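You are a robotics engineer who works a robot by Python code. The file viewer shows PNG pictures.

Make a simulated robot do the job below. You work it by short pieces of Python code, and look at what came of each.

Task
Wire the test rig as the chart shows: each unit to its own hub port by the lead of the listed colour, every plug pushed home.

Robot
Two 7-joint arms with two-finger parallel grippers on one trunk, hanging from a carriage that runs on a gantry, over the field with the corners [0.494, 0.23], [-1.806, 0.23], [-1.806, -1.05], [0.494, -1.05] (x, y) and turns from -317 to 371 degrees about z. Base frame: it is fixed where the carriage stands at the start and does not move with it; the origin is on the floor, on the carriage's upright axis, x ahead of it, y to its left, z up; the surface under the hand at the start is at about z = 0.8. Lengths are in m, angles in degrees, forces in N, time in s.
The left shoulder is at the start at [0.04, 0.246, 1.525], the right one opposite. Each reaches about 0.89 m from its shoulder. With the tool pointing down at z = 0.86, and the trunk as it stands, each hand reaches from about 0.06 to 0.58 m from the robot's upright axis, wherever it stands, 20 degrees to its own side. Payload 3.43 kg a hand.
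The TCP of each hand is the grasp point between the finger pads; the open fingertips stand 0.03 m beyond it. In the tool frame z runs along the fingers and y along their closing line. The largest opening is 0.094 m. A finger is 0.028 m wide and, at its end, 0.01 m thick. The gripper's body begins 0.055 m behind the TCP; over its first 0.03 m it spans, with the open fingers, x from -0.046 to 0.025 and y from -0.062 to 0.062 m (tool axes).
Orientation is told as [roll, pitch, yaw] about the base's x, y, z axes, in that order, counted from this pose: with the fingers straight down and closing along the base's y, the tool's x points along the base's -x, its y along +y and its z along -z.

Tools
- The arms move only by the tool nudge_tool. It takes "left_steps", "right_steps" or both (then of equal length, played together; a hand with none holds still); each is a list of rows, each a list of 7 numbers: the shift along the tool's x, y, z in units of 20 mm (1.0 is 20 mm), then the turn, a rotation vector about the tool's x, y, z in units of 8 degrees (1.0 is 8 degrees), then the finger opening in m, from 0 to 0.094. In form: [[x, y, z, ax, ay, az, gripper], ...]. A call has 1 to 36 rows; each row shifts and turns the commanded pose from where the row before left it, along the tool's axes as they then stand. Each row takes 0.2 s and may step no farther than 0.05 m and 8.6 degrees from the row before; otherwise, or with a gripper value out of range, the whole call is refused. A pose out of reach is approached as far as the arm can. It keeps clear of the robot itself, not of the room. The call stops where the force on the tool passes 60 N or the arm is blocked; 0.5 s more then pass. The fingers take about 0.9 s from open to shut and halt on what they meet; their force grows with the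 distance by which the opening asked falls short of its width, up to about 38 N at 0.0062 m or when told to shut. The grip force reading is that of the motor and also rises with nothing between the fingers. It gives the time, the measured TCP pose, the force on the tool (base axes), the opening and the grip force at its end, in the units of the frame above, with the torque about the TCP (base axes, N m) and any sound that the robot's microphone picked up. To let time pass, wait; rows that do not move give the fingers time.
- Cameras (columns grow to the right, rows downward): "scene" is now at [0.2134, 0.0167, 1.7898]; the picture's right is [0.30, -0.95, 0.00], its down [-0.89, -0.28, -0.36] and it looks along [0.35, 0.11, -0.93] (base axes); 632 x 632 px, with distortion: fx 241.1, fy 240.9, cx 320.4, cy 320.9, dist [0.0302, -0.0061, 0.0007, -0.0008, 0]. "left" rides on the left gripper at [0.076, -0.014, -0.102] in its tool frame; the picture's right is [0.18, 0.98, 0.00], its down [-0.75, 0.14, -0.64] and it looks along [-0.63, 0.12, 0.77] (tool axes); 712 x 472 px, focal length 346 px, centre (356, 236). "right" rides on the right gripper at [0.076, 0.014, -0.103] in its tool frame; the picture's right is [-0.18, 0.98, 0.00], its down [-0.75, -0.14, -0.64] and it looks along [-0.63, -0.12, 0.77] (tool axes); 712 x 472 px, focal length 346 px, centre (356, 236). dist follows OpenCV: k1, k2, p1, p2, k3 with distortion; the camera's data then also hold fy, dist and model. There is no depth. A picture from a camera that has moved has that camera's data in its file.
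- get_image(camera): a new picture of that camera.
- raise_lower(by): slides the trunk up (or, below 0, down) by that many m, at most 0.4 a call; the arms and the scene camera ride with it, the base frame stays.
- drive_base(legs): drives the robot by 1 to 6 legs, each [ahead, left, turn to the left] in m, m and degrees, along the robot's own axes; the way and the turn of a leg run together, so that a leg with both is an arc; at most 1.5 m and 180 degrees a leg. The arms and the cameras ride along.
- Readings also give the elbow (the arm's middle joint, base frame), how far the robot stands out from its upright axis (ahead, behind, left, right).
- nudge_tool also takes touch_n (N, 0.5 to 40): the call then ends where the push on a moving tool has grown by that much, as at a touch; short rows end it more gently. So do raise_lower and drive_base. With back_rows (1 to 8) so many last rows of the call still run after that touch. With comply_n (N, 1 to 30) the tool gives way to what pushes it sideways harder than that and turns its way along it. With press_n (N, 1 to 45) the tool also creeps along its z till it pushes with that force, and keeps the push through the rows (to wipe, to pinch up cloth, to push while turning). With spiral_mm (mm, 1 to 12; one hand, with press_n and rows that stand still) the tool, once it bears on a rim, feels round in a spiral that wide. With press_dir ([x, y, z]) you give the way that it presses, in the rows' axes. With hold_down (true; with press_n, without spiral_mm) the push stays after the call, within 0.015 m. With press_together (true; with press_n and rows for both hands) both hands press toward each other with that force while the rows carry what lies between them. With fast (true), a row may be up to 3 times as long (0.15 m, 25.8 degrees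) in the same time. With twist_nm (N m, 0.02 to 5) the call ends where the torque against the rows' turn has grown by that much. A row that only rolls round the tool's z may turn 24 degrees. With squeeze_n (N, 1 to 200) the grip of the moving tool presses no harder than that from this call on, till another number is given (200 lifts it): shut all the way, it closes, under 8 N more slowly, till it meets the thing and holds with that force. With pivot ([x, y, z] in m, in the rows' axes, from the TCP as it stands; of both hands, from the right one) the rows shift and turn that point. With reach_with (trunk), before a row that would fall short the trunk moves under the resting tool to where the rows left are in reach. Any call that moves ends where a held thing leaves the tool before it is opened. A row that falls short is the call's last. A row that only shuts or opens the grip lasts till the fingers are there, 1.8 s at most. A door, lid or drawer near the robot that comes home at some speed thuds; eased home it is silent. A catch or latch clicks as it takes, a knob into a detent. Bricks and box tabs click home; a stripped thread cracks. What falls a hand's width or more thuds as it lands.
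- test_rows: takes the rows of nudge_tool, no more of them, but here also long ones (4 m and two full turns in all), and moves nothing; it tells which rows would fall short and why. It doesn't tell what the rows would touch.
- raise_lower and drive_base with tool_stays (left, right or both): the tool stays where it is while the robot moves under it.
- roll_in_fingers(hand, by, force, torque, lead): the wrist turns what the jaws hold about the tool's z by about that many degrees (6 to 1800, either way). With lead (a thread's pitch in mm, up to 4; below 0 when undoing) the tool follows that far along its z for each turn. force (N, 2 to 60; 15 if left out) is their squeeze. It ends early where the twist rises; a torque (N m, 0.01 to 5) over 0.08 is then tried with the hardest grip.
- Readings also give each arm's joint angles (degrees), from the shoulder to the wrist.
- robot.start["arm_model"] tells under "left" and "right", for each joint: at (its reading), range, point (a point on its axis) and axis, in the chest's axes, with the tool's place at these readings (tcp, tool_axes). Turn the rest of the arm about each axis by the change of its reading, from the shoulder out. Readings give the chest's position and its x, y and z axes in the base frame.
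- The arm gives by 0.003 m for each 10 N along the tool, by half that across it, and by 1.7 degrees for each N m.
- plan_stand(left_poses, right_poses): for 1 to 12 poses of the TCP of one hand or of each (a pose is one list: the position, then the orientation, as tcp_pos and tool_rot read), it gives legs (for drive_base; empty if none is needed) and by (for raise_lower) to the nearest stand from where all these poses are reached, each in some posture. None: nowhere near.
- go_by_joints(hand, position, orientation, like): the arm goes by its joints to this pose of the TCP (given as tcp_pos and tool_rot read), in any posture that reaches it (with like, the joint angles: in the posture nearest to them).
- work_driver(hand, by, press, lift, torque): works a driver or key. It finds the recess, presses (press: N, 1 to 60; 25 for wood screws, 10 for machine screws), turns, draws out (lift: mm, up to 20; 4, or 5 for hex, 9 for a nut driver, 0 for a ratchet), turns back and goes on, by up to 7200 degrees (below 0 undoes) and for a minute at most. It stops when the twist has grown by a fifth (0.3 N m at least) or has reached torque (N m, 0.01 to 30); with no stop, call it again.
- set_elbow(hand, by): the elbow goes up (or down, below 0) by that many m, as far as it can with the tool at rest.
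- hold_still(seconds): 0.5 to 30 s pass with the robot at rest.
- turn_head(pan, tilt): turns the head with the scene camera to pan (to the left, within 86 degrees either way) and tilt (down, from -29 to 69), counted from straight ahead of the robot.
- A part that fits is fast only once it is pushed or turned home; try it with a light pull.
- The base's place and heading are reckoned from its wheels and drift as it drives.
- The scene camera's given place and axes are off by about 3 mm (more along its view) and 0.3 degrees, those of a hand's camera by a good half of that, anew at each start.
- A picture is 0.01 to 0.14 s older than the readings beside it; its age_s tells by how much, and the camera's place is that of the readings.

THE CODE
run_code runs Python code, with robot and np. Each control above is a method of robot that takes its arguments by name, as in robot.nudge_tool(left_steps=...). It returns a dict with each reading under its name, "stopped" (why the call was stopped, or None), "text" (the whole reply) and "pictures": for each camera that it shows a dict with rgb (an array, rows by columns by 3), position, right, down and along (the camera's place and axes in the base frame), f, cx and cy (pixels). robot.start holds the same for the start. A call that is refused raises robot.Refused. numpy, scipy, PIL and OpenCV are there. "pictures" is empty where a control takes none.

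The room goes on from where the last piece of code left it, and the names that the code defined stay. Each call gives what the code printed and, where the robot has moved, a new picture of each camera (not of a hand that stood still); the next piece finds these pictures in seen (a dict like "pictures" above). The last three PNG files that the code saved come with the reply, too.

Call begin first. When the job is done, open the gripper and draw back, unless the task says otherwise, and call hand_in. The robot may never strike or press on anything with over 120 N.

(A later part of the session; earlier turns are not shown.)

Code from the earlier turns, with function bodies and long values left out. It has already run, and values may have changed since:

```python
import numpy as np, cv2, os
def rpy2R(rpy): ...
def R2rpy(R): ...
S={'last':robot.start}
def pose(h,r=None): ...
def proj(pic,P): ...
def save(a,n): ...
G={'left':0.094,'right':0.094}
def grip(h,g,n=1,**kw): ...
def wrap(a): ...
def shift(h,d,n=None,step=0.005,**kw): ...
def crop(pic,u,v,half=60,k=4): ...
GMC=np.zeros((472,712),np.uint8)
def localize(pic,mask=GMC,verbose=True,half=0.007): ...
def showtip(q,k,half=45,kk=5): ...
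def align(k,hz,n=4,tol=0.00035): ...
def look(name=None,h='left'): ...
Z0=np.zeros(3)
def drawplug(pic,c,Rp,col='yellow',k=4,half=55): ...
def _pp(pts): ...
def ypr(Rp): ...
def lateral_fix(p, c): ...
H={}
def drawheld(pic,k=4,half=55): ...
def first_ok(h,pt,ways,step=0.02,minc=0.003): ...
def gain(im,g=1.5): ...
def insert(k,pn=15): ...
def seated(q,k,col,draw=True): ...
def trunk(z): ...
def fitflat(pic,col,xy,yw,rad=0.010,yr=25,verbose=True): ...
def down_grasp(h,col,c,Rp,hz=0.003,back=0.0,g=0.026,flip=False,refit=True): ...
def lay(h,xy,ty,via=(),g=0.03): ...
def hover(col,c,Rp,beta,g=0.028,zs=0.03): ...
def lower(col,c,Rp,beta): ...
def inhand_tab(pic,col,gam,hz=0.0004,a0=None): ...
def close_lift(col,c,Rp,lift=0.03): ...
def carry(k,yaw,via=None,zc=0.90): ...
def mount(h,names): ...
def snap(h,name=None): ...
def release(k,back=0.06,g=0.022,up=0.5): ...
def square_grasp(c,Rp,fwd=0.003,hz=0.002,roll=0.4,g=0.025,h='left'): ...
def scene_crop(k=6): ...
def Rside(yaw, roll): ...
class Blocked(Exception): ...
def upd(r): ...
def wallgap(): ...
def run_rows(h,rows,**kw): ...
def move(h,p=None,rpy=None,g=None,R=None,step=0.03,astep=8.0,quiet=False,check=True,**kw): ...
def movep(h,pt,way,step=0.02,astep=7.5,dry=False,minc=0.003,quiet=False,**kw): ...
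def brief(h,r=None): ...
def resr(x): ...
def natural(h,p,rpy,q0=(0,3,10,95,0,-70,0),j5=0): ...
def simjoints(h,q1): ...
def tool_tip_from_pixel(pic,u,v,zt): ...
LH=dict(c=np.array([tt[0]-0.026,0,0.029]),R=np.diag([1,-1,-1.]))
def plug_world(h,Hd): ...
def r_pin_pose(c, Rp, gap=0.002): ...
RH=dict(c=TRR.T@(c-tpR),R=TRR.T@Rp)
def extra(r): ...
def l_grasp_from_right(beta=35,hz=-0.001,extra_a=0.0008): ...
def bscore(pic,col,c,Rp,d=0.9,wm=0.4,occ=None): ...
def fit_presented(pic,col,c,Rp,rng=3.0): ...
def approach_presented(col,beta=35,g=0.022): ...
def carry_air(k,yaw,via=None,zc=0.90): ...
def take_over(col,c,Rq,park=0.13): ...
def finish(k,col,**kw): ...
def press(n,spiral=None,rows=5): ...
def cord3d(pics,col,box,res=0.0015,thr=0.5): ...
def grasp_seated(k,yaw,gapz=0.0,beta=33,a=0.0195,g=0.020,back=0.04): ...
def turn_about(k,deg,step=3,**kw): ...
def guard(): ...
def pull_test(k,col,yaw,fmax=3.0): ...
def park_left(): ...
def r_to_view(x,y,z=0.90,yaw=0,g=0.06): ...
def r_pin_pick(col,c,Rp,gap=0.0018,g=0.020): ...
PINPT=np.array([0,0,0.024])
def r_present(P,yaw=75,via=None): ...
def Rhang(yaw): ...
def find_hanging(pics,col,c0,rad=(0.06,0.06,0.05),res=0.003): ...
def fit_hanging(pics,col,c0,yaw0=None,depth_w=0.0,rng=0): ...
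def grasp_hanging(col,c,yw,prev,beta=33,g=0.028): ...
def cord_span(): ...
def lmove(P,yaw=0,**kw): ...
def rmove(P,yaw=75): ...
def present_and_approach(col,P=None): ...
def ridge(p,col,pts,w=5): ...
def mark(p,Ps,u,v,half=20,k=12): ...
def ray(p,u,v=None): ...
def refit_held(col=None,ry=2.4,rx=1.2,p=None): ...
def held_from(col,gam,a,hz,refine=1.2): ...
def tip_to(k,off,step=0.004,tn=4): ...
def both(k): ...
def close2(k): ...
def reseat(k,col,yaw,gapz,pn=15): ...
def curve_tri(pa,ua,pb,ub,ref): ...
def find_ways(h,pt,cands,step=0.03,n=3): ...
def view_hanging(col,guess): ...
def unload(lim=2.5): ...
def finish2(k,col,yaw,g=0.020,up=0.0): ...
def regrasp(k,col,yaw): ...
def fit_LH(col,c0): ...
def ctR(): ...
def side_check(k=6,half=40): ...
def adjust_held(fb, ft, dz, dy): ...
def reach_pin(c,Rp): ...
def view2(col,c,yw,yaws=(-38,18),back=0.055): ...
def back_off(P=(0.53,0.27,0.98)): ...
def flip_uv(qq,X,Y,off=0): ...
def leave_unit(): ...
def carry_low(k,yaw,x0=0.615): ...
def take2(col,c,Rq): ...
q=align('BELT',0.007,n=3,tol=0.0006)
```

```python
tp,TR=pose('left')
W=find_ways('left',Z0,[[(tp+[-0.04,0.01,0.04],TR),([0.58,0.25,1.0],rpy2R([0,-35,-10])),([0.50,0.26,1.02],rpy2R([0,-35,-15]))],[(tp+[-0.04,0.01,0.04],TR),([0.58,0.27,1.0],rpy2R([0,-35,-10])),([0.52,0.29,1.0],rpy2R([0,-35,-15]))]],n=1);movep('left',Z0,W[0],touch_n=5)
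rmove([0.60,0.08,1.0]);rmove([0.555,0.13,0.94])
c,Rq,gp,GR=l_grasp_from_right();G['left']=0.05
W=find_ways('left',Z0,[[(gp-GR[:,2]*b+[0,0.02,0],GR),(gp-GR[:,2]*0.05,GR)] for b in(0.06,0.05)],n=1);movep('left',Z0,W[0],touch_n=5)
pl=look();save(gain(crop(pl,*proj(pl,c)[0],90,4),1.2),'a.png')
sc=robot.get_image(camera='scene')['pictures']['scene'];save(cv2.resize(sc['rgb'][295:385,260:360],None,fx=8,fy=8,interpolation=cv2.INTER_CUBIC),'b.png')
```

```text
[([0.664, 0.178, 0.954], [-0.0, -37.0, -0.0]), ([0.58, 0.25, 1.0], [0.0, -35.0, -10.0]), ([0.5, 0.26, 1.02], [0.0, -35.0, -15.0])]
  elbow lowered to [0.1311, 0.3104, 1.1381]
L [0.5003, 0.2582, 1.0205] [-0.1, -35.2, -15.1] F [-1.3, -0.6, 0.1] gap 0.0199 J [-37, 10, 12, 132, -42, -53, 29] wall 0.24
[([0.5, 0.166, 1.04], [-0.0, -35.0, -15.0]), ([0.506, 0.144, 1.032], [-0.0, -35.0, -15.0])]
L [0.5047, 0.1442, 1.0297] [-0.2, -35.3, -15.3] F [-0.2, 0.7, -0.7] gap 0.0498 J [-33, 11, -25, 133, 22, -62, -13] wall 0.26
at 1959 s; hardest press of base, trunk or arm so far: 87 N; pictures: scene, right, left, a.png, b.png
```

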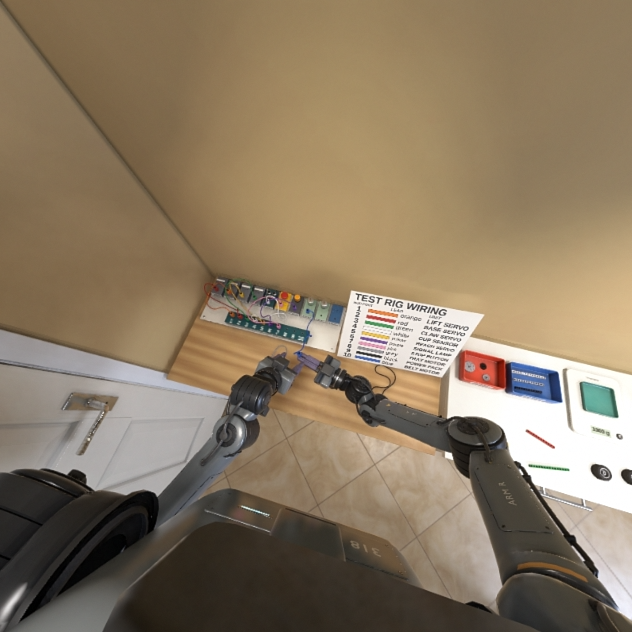

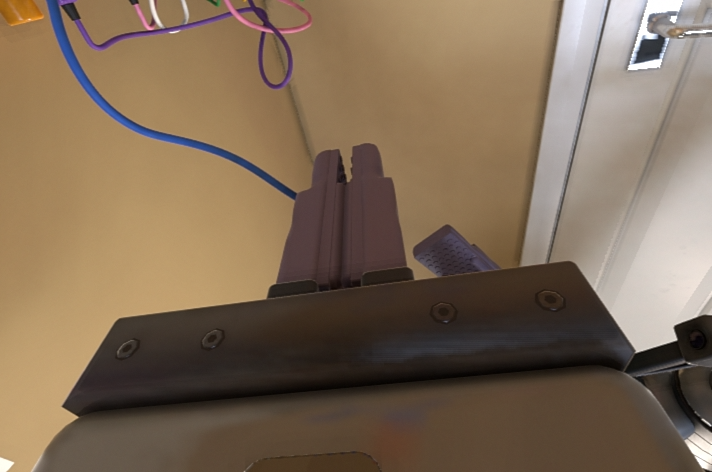

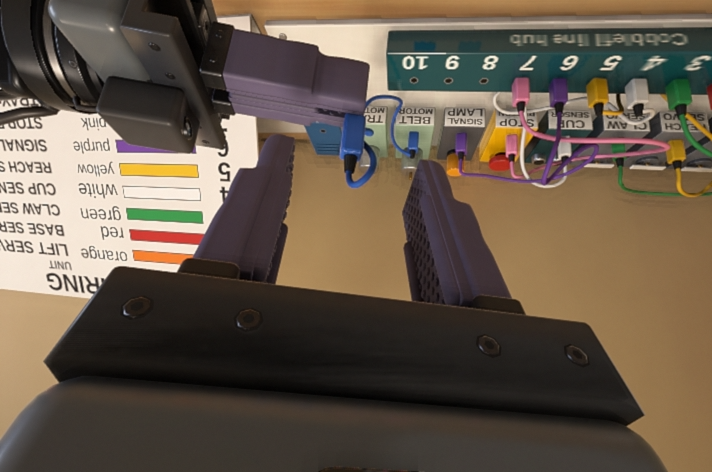

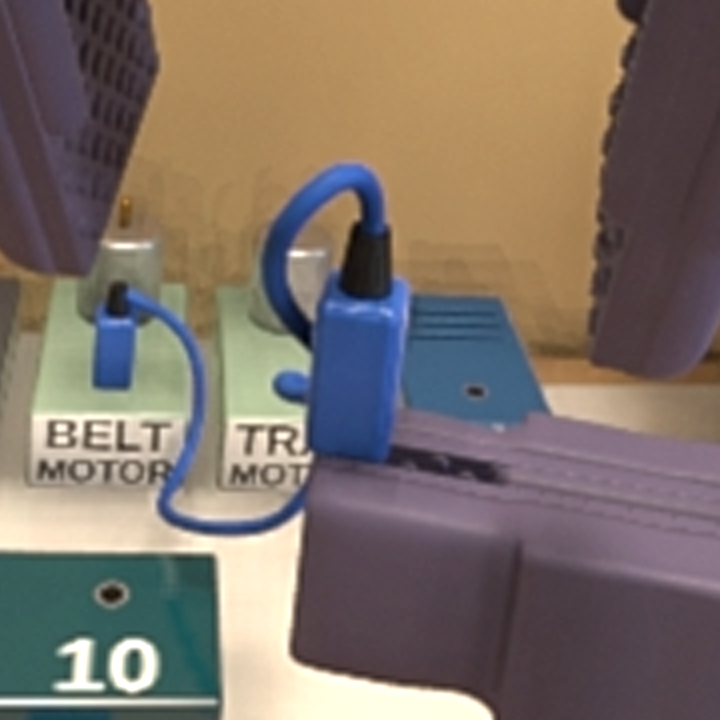

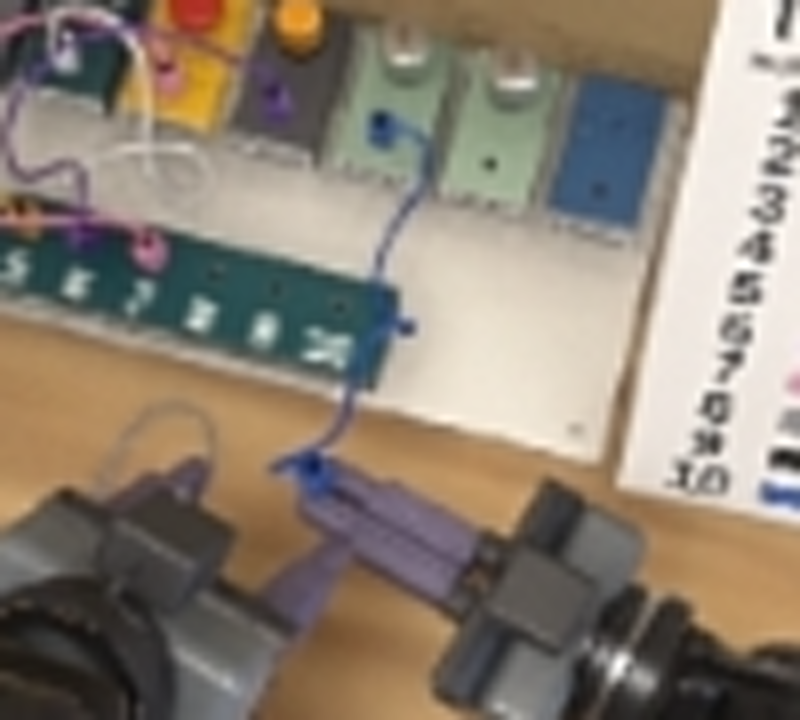

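```python
G['left']=0.020;movep('left',Z0,[(gp-GR[:,2]*0.03,GR)],touch_n=4)
c,Rq=approach_presented('blue',g=0.020);save(gain(H['im'],1.2),'a.png')
```

```text
L [0.5162, 0.1412, 1.017] [-0.5, -34.6, -14.6] F [0.2, 0.4, -0.3] gap 0.0198 J [-31, 9, -23, 129, 19, -62, -11] wall 0.27
  presented fit [-0.5  0.5  0.3 -2.6  0.8] score 0.82
  in tool: centre [-3.4  0.2 63.7] gamma 34.8 side -0.5 corner A: a=45.8 hz=16.6
  presented fit [ 1.9 -0.1  0.3 -0.4  0.3] score 0.80
  in tool: centre [-5.2 -1.4 45.6] gamma 34.9 side -0.9 corner A: a=29.9 hz=7.7
  presented fit [-1.2 -1.1  0.3  0.  -0.4] score 0.78
  in tool: centre [-4.4 -0.7 31.4] gamma 34.8 side -0.4 corner A: a=18.6 hz=-1.1
  residual mm [-0.1 -0.5 -0.4]
at 1966 s; hardest press of base, trunk or arm so far: 87 N; pictures: scene, right, left, a.png
```

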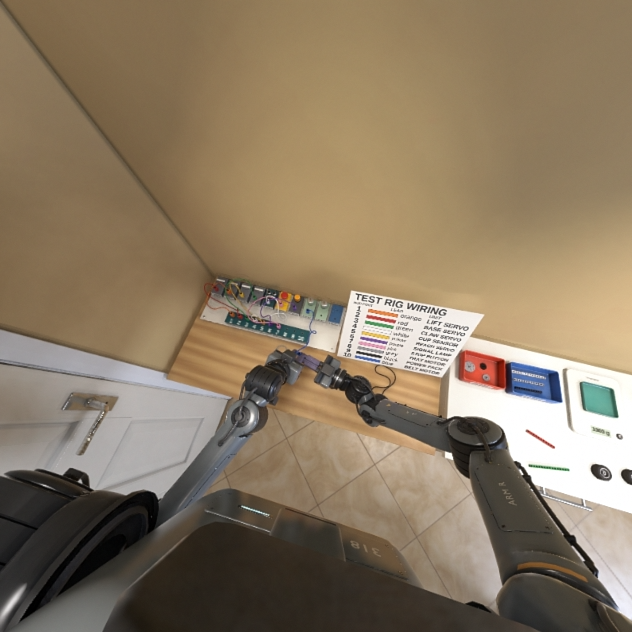

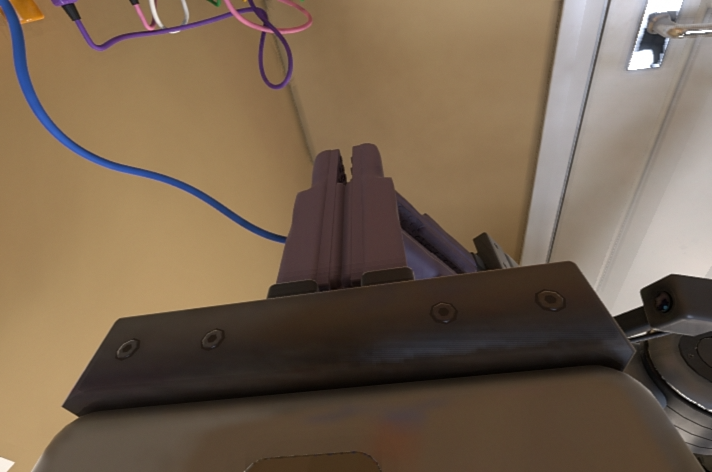

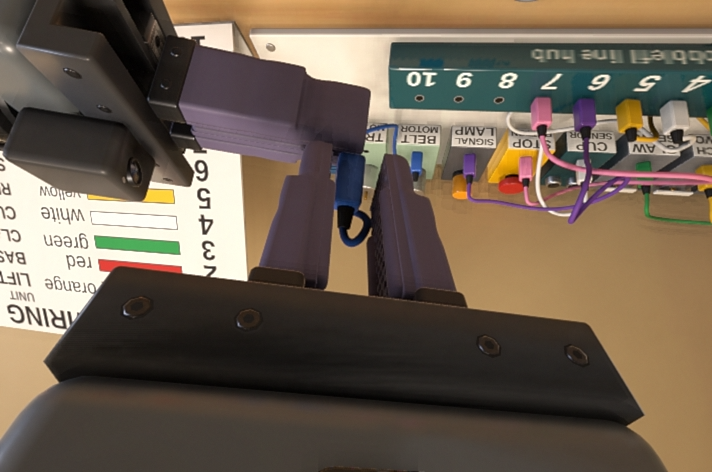

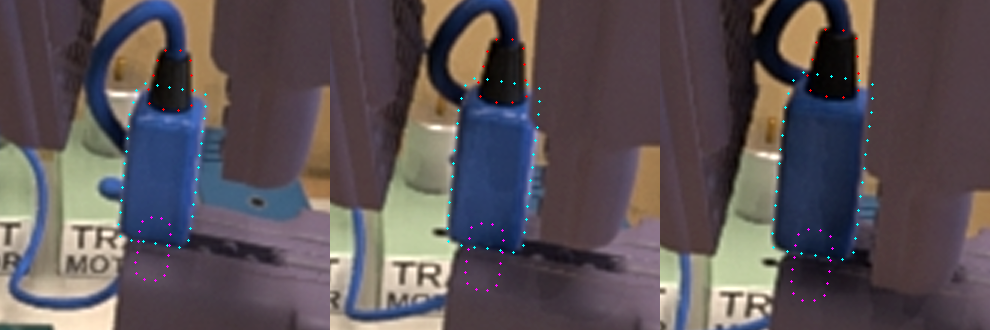

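```python
sa=take2('blue',c,Rq);save(gain(np.hstack([sa,H['im3']]),1.3),'a.png')
lmove([0.61,0.16,0.91],0);lmove([0.65,0.162,0.87],0);upd(robot.hold_still(seconds=1.0))
sc=robot.get_image(camera='scene')['pictures']['scene'];save(cv2.resize(sc['rgb'][285:365,265:365],None,fx=8,fy=8,interpolation=cv2.INTER_CUBIC),'b.png')
```

```text
presented fit [ 0.2 -0.2  0.4 -3.2  0.5] score 0.77
  in tool: centre [-4.7  0.7 31.4] gamma 34.7 side -0.1 corner A: a=18.5 hz=-0.8
0.0114
L [0.5347, 0.1358, 0.9905] [-0.2, -34.7, -14.4] F [-0.2, -0.2, 0.1] gap 0.0108 J [-28, 7, -22, 123, 15, -59, -9] wall 0.29
  refine [-0.  -0.2] score 1.05
  held blue tip [ 7.6  0.1 49.1] gamma 34.7
  mm/px 0.15
at 1982 s; hardest press of base, trunk or arm so far: 87 N; pictures: scene, right, left, a.png, b.png
```

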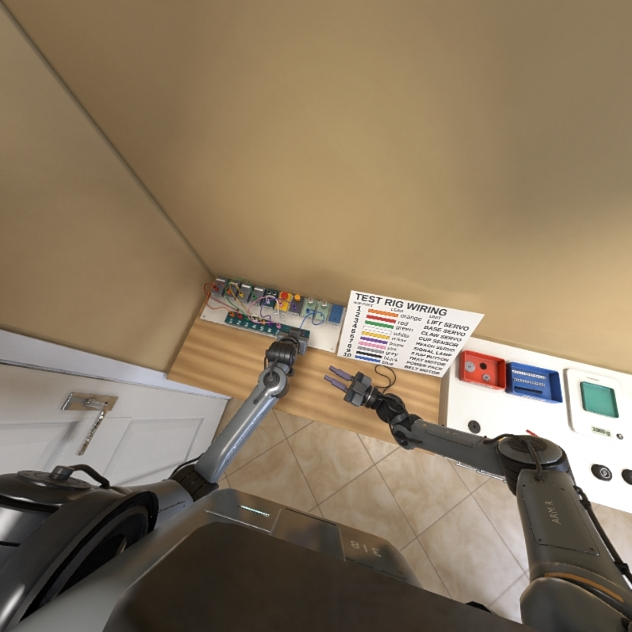

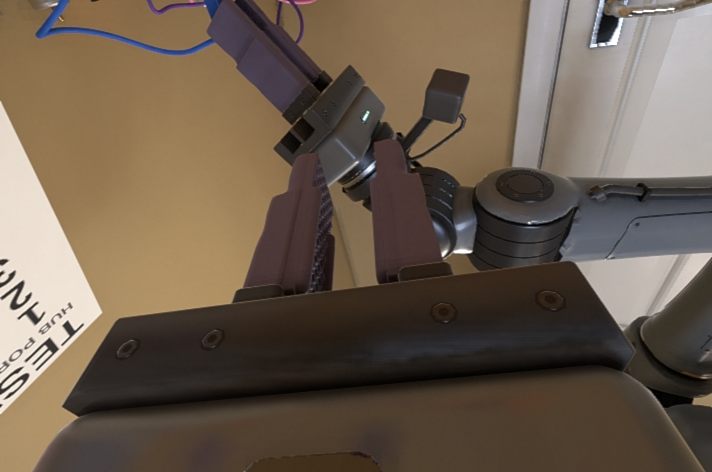

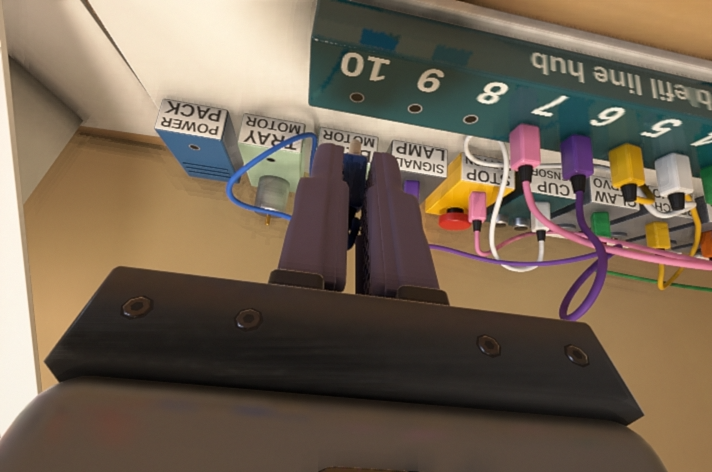

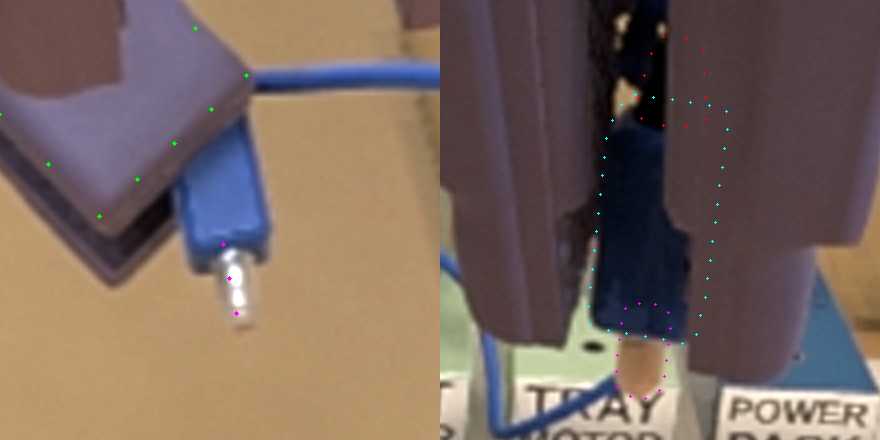

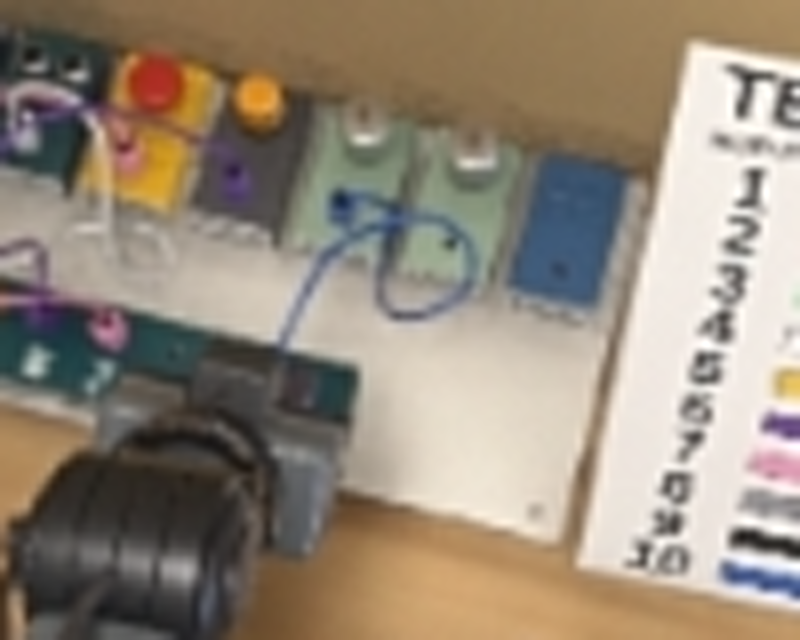

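```python
adjust_held(0.2,0.2,0,-0.3)
lmove([0.655,0.162,0.865],30);q=carry_low('h10',30,x0=0.655)
save(gain(H['im4'],1.2),'a.png')
sc=robot.get_image(camera='scene')['pictures']['scene'];save(cv2.resize(sc['rgb'][285:365,265:365],None,fx=8,fy=8,interpolation=cv2.INTER_CUBIC),'b.png')
```

```text
held blue tip [ 7.4 -0.2 49.2] gamma 34.7
L [0.6495, 0.1524, 0.894] [0.0, -34.6, 29.7] F [-0.5, -0.7, -0.6] gap 0.0108 J [-2, -9, -24, 81, 55, -44, 0] wall 0.32
  align h10 err [-1.69 -1.95 -5.14] tilt [-0.1  0.1] 5
  align h10 err [ 0.72 -0.13  0.48] tilt [-0.1  0.1] 4
 loc h8:0.1 TRAY:0.1 h10:0.1 POWER:0.0 d [0.9 0.1 1.2] [0.09 0.01 0.1 ]
  align h10 err [ 0.74 -0.18  0.47] tilt [-0.1  0.1] 4
at 1991 s; hardest press of base, trunk or arm so far: 87 N; pictures: scene, left, a.png, b.png
```

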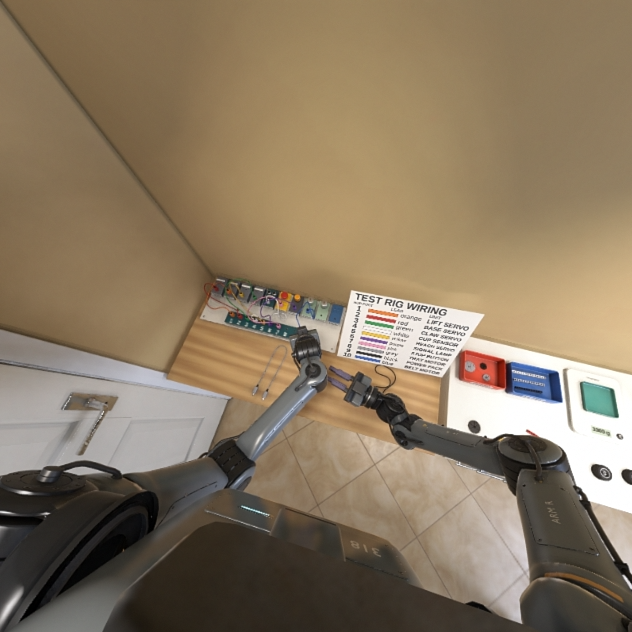

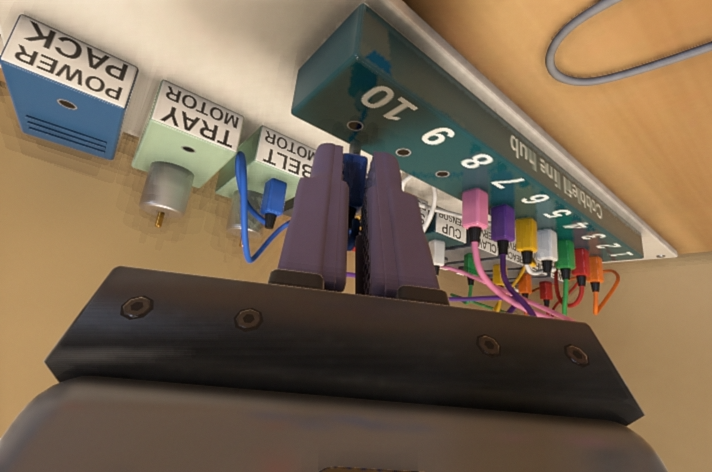

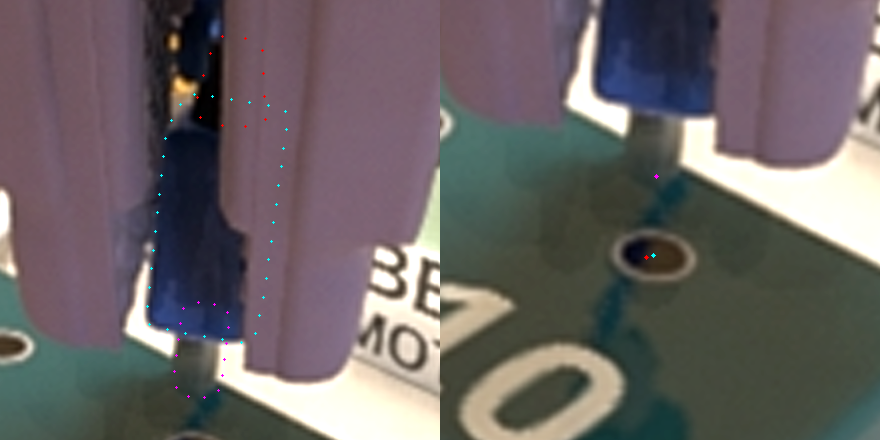

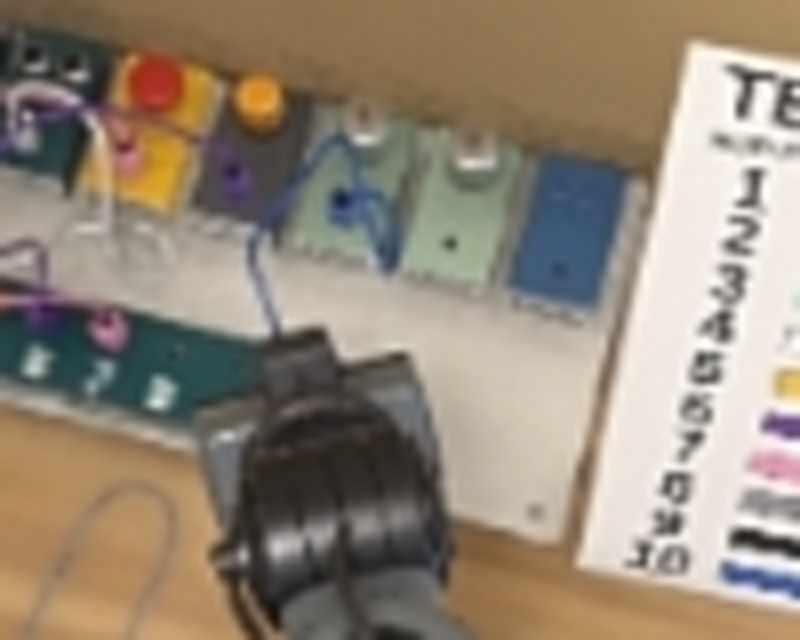

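```python
finish2('h10','blue',30,up=0.2)
sc=robot.get_image(camera='scene')['pictures']['scene'];save(cv2.resize(sc['rgb'][285:365,265:365],None,fx=8,fy=8,interpolation=cv2.INTER_CUBIC),'b.png')
```

```text
(touch)
tip-socket mm [ 0.38 -0.37 -1.37] 3
   the left tool went since the first touch: [-0.001, -0.0004, -0.0063] | heard: snap
  F [-1.99, 0.29, 7.44] [-0.2, -36.6, 30.5]
tip-socket mm [ 0.59 -0.36 -9.01] 3
 seat h10 blue gap mm 0.0 (edge 21)
at 2004 s; hardest press of base, trunk or arm so far: 87 N; pictures: scene, right, left, a.png, b.png
```

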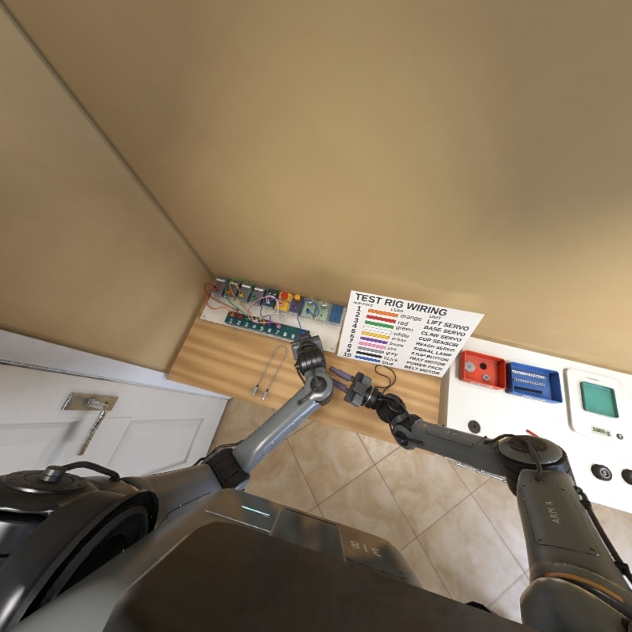

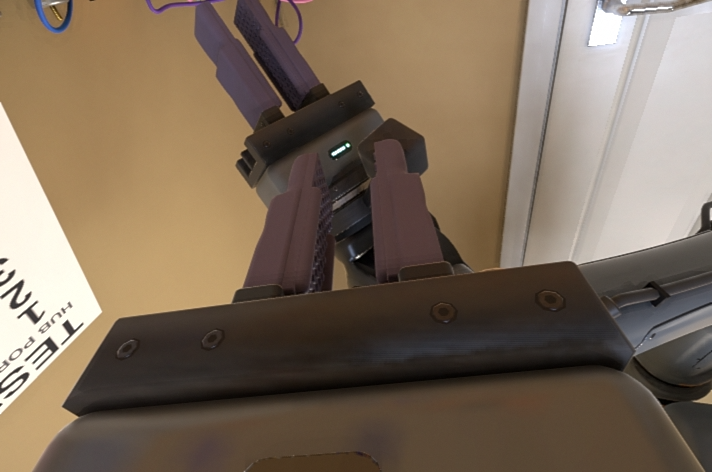

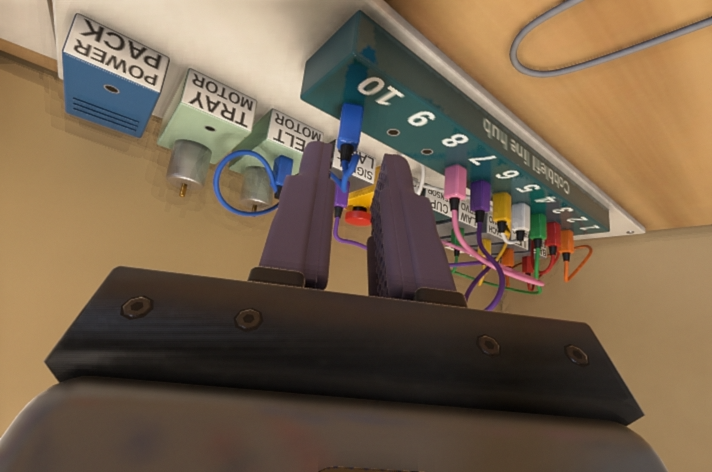

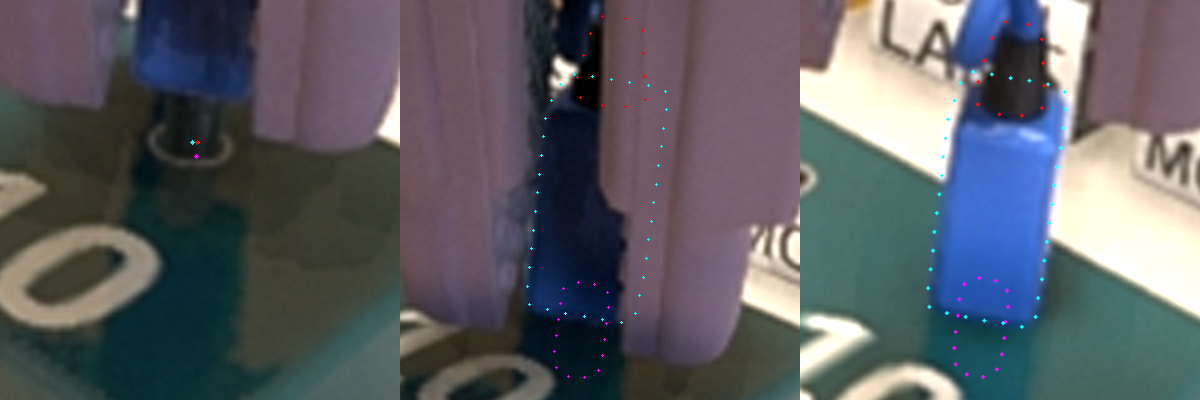

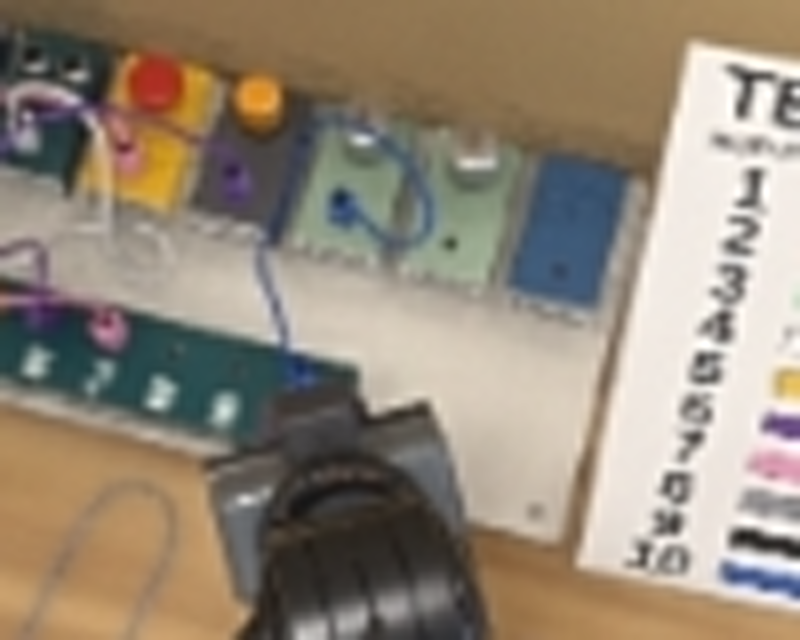

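```python
tpR,TRR=pose('right');movep('right',Z0,[(tpR+[0.01,-0.04,0.01],TRR)],touch_n=4,quiet=True)
tp,TR=pose('left');G['left']=0.05
W=find_ways('left',Z0,[[(tp+[-0.03,0.0,0.03],TR),([0.52,0.24,0.95],rpy2R([0,-30,yw])),([0.45,0.26,0.90],rpy2R([0,-12,yw])),([0.405,0.24,0.88],rpy2R([0,0,0]))] for yw in(0,-10,10)],n=1)
if not W:
    r=upd(robot.set_elbow(hand='left',by=0.02));print(r['left_elbow'])
    W=find_ways('left',Z0,[[(tp+[-0.03,0.0,0.03],TR),([0.52,0.24,0.95],rpy2R([0,-30,yw])),([0.45,0.26,0.90],rpy2R([0,-12,yw])),([0.405,0.24,0.88],rpy2R([0,0,0]))] for yw in(0,-10,10)],n=1)
movep('left',Z0,W[0],touch_n=5)
p=look();c,Rp=fitflat(p,'grey',(0.41,0.23),180,rad=0.015);save(gain(drawplug(p,c,Rp,'grey',4,60),1.1),'a.png')
```

```text
[([0.591, 0.134, 0.946], [0.0, -37.0, 31.0]), ([0.52, 0.24, 0.95], [0.0, -30.0, 0.0]), ([0.45, 0.26, 0.9], [0.0, -12.0, 0.0]), ([0.405, 0.24, 0.88], [0.0, 0.0, 0.0])]
L [0.4032, 0.2414, 0.8781] [-0.1, -0.2, -0.2] F [0.3, -0.7, 0.8] gap 0.0497 J [-35, 3, -2, 114, -10, -79, 12] wall 0.32
  grey flat at [0.4132 0.2325] yaw 171.5 score 1.33
at 2020 s; hardest press of base, trunk or arm so far: 87 N; pictures: scene, right, left, a.png
```

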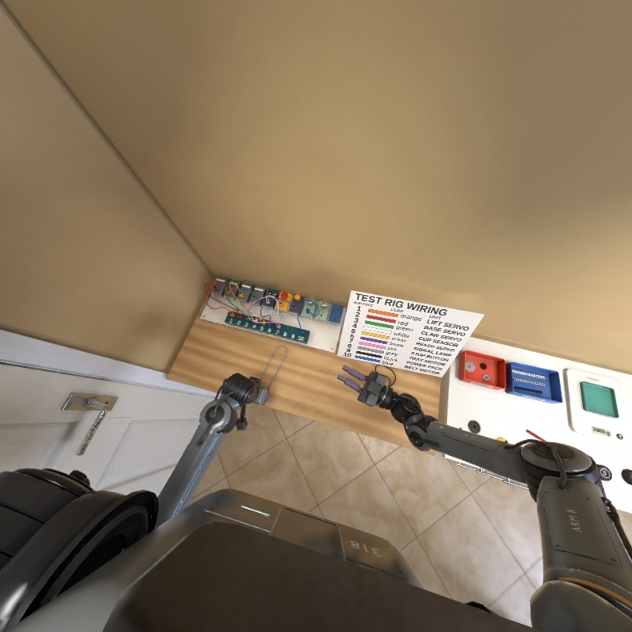

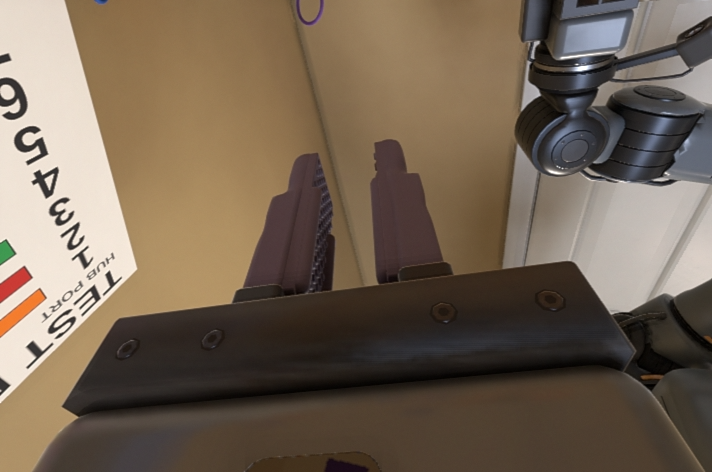

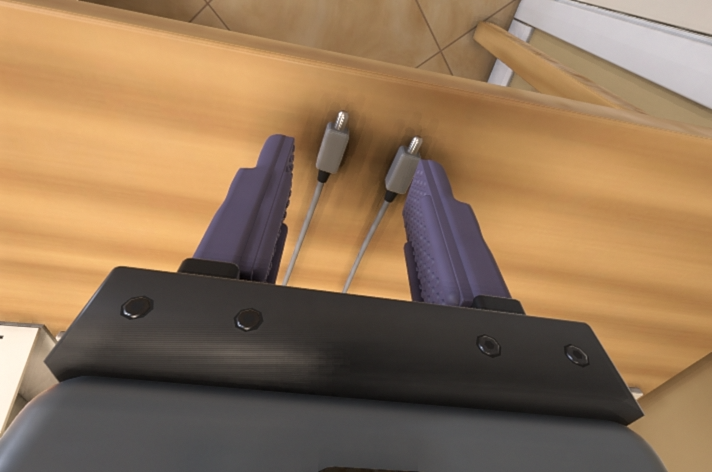

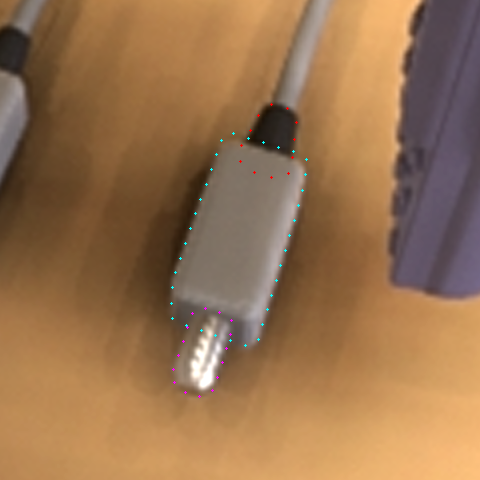

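```python
G['left']=0.03;movep('left',Z0,[(np.r_[c[:2]+[0.003,0],0.868],rpy2R([0,0,wrap(ypr(Rp)[0]-180)]))],touch_n=5)
p=look();c,Rp=fitflat(p,'grey',c[:2],ypr(Rp)[0],rad=0.005,yr=10)
square_grasp(c,Rp,fwd=-0.0028,g=0.024);im=H['im']
shift('left',[0.02,0,0.03],step=0.008)
a=fit_LH('grey',np.array([0.003,0,0.0262]))
W=find_ways('left',Z0,[[([0.48,0.25,0.92],rpy2R([0,-15,-12])),([0.54,y,0.955],rpy2R([0,-20,-15]))] for y in(0.26,0.28)],n=1);movep('left',Z0,W[0],touch_n=5,step=0.012)
save(gain(np.hstack([im,cv2.resize(a,(330,330))]),1.2),'a.png')
c,Rp=plug_world('left',LH);gpR,RR=r_pin_pose(c,Rp);gpR=gpR-RR[:,2]*0.04;print(np.round(gpR,3),np.round(R2rpy(RR)))
G['right']=0.026
W=find_ways('right',Z0,[[(gpR-RR[:,2]*0.06,RR),(gpR,RR)],[(gpR-RR[:,2]*0.12+[0.02,0,0.02],Rside(75,35)),(gpR-RR[:,2]*0.05,RR),(gpR,RR)]],n=1)
```

```text
L [0.4189, 0.2317, 0.8695] [-0.2, 0.2, -8.5] F [-0.2, 0.6, -0.3] gap 0.0297 J [-31, 4, -3, 111, -13, -79, 9] wall 0.31
  grey flat at [0.4147 0.2313] yaw 171.7 score 1.28
L [0.4172, 0.231, 0.8324] [0.0, -0.2, -8.1] F [-0.3, 0.0, -0.1] gap 0.0112 J [-30, 7, -6, 104, -10, -73, 11] wall 0.29
 LH [ 3.   0.  26.7] 1.40
[([0.48, 0.25, 0.92], [-0.0, -15.0, -12.0]), ([0.54, 0.26, 0.955], [0.0, -20.0, -15.0])]
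L [0.5397, 0.2589, 0.9558] [0.2, -20.0, -15.4] F [0.6, 1.0, 0.2] gap 0.0111 J [-21, -10, 17, 117, -32, -75, -2] wall 0.30
[0.504 0.205 0.92 ] [ 90. -20. -15.]
[([0.488, 0.147, 0.92], [90.0, -20.0, -15.0]), ([0.504, 0.205, 0.92], [90.0, -20.0, -15.0])]
at 2038 s; hardest press of base, trunk or arm so far: 87 N; pictures: scene, left, a.png
```

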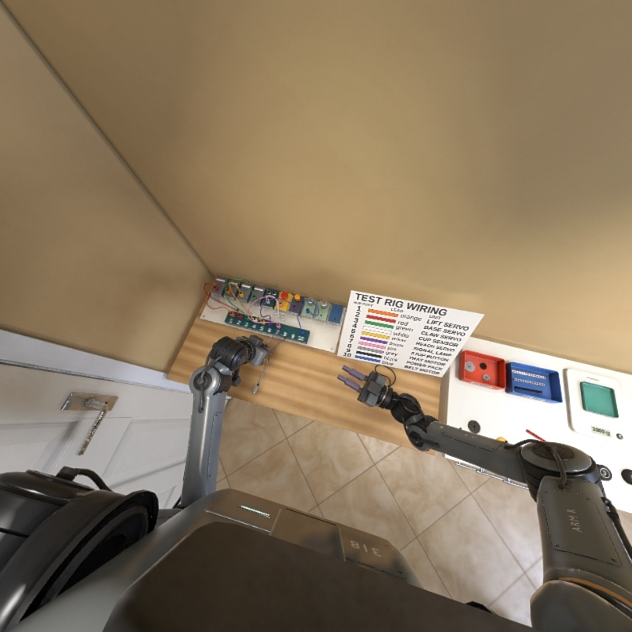

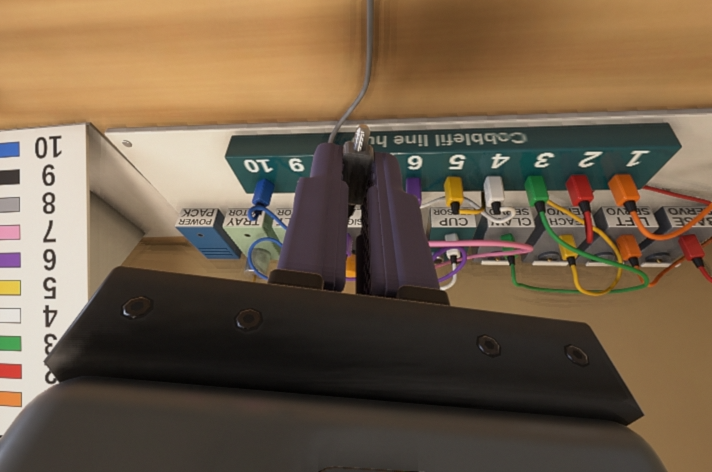

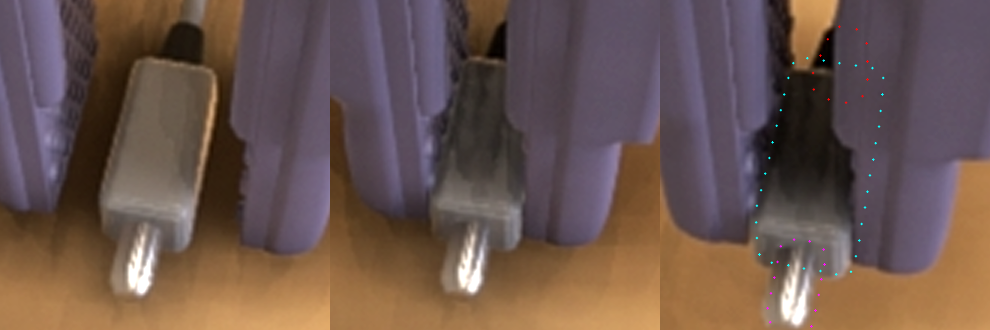

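```python
LH['c']=np.array([0.0036,0,0.0264])
movep('right',Z0,W[0],touch_n=4)
ct,TRR=ctR();shift('left',TRR@[-0.0295-ct[0],-ct[1]+0.001,0.052-ct[2]],step=0.003,touch_n=3)
ct,TRR=ctR();r=shift('left',TRR@[-0.029-ct[0],-ct[1]+0.001,0.038-ct[2]],step=0.003,touch_n=3);print(r['stopped'])
if not r['stopped']:
    ct,TRR=ctR();r=shift('left',TRR@[-0.0285-ct[0],0,0.024-ct[2]],step=0.003,touch_n=3);print(r['stopped'])
ct,TRR=ctR()
pr=look(h='right');pl=look();c,Rp=plug_world('left',LH)
save(gain(np.hstack([drawplug(pr,c,Rp,'grey',4,60),drawplug(pl,c,Rp,'grey',4,60)]),1.3),'a.png')
```

```text
R [0.5024, 0.203, 0.9163] [90.0, -20.3, -15.4] F [-0.4, -0.3, 1.5] gap 0.026 J [25, 4, -101, 54, 29, 30, 112] wall 0.30
  in R [-29.9   3.1  63.6]
  in R [-29.6   1.6  51.3]
None
  in R [-30.6   1.3  37.1]
None
  in R [-26.5   1.2  26.1]
at 2056 s; hardest press of base, trunk or arm so far: 87 N; pictures: scene, right, left, a.png
```

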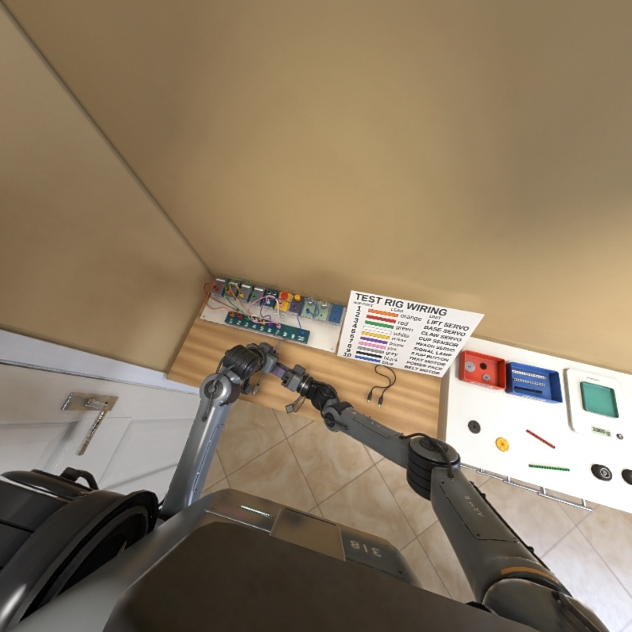

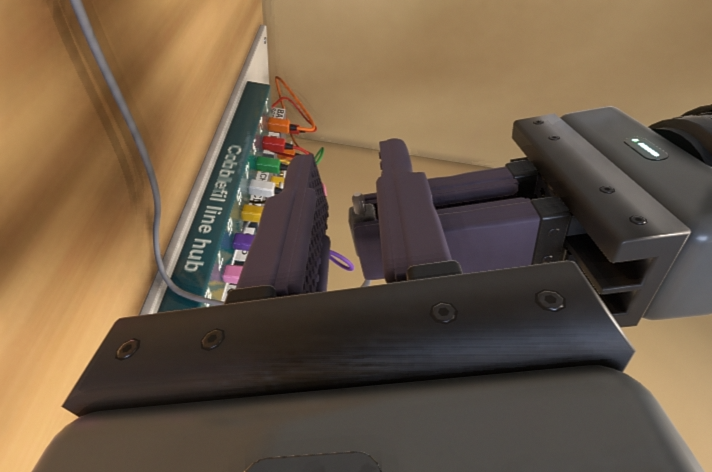

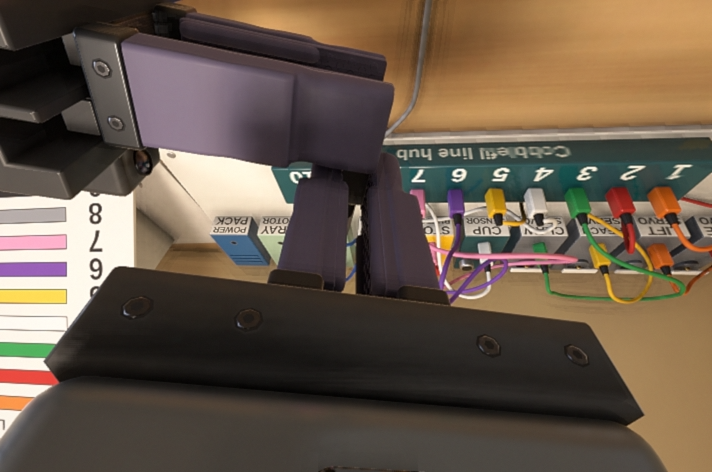

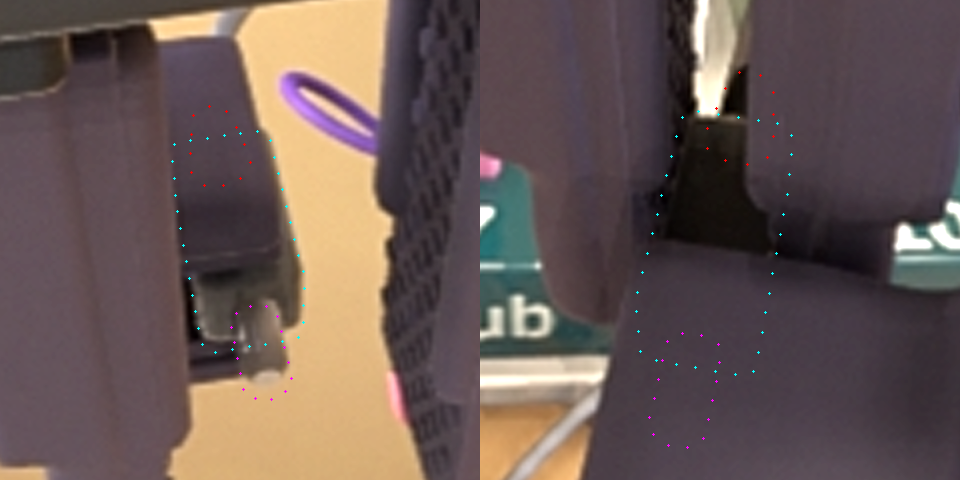

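```python
r=shift('left',TRR@[0,-0.0014,-0.001],step=0.001,touch_n=3);ct,TRR=ctR()
grip('right',0.0,squeeze_n=200);brief('right');brief('left')
assert 0.003<S['last']['right_finger_gap']<0.006
RH.update(c=np.array([-0.0276,0,0.024]),R=np.diag([1,-1,-1.]))
grip('left',0.03);tp,TR=pose('left');shift('left',-TR[:,2]*0.03,step=0.006,touch_n=4)
pl=look();c,Rp=plug_world('right',RH);save(gain(drawplug(pl,c,Rp,'grey',4,60),1.3),'b.png')
tp,TR=pose('left')
W=find_ways('left',Z0,[[(tp+[0.0,0.05,0.005],rpy2R([0,-30,-10])),([0.53,0.42,0.99],rpy2R([0,-35,0]))],[(tp+[0.03,0.03,0.005],rpy2R([0,-30,-10])),([0.55,0.42,0.99],rpy2R([0,-35,0]))]],n=1)
movep('left',Z0,W[0],touch_n=5)
W=find_ways('right',PINPT,[[([0.50,y,1.02],Rside(75,45)),([0.51,y,1.12],Rside(75,0)),([0.52,y,1.18],Rside(75,0)),([0.545,0.18,1.18],Rside(75,0))] for y in(0.22,0.20)],n=1)
r=movep('right',PINPT,W[0],step=0.012,astep=6,touch_n=4);print(r['stopped'])
upd(robot.hold_still(seconds=4))
sc=robot.get_image(camera='scene')['pictures']['scene'];save(cv2.resize(sc['rgb'][300:400,220:340],None,fx=7,fy=7,interpolation=cv2.INTER_CUBIC),'a.png')
```

```text
in R [-27.5  -0.2  24.5]
R [0.5024, 0.205, 0.9168] [90.0, -20.1, -15.5] F [0.1, 0.3, -0.1] gap 0.0039 J [25, 3, -101, 53, 29, 30, 112] wall 0.33
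L [0.5286, 0.2216, 0.9519] [0.0, -19.9, -15.3] F [-1.2, -0.5, 2.5] gap 0.0111 J [-25, -2, 3, 119, -22, -73, 3] wall 0.33
[([0.52, 0.275, 0.984], [-0.0, -30.0, -10.0]), ([0.53, 0.42, 0.99], [0.0, -35.0, 0.0])]
L [0.5291, 0.4186, 0.9902] [0.0, -34.8, 0.2] F [-0.2, -0.3, 0.0] gap 0.0297 J [-20, -1, 42, 117, -61, -52, 27] wall 0.13
[([0.5, 0.22, 1.02], [90.0, -45.0, -15.0]), ([0.51, 0.22, 1.12], [75.0, -90.0, 0.0]), ([0.52, 0.22, 1.18], [75.0, -90.0, 0.0]), ([0.545, 0.18, 1.18], [75.0, -90.0, 0.0])]
R [0.5389, 0.1567, 1.1837] [73.0, -89.6, 1.6] F [-0.3, 0.1, 0.0] gap 0.0039 J [64, 25, -118, 112, 34, -7, 54] wall 0.13
None
at 2090 s; hardest press of base, trunk or arm so far: 87 N; pictures: scene, right, left, b.png, a.png
```

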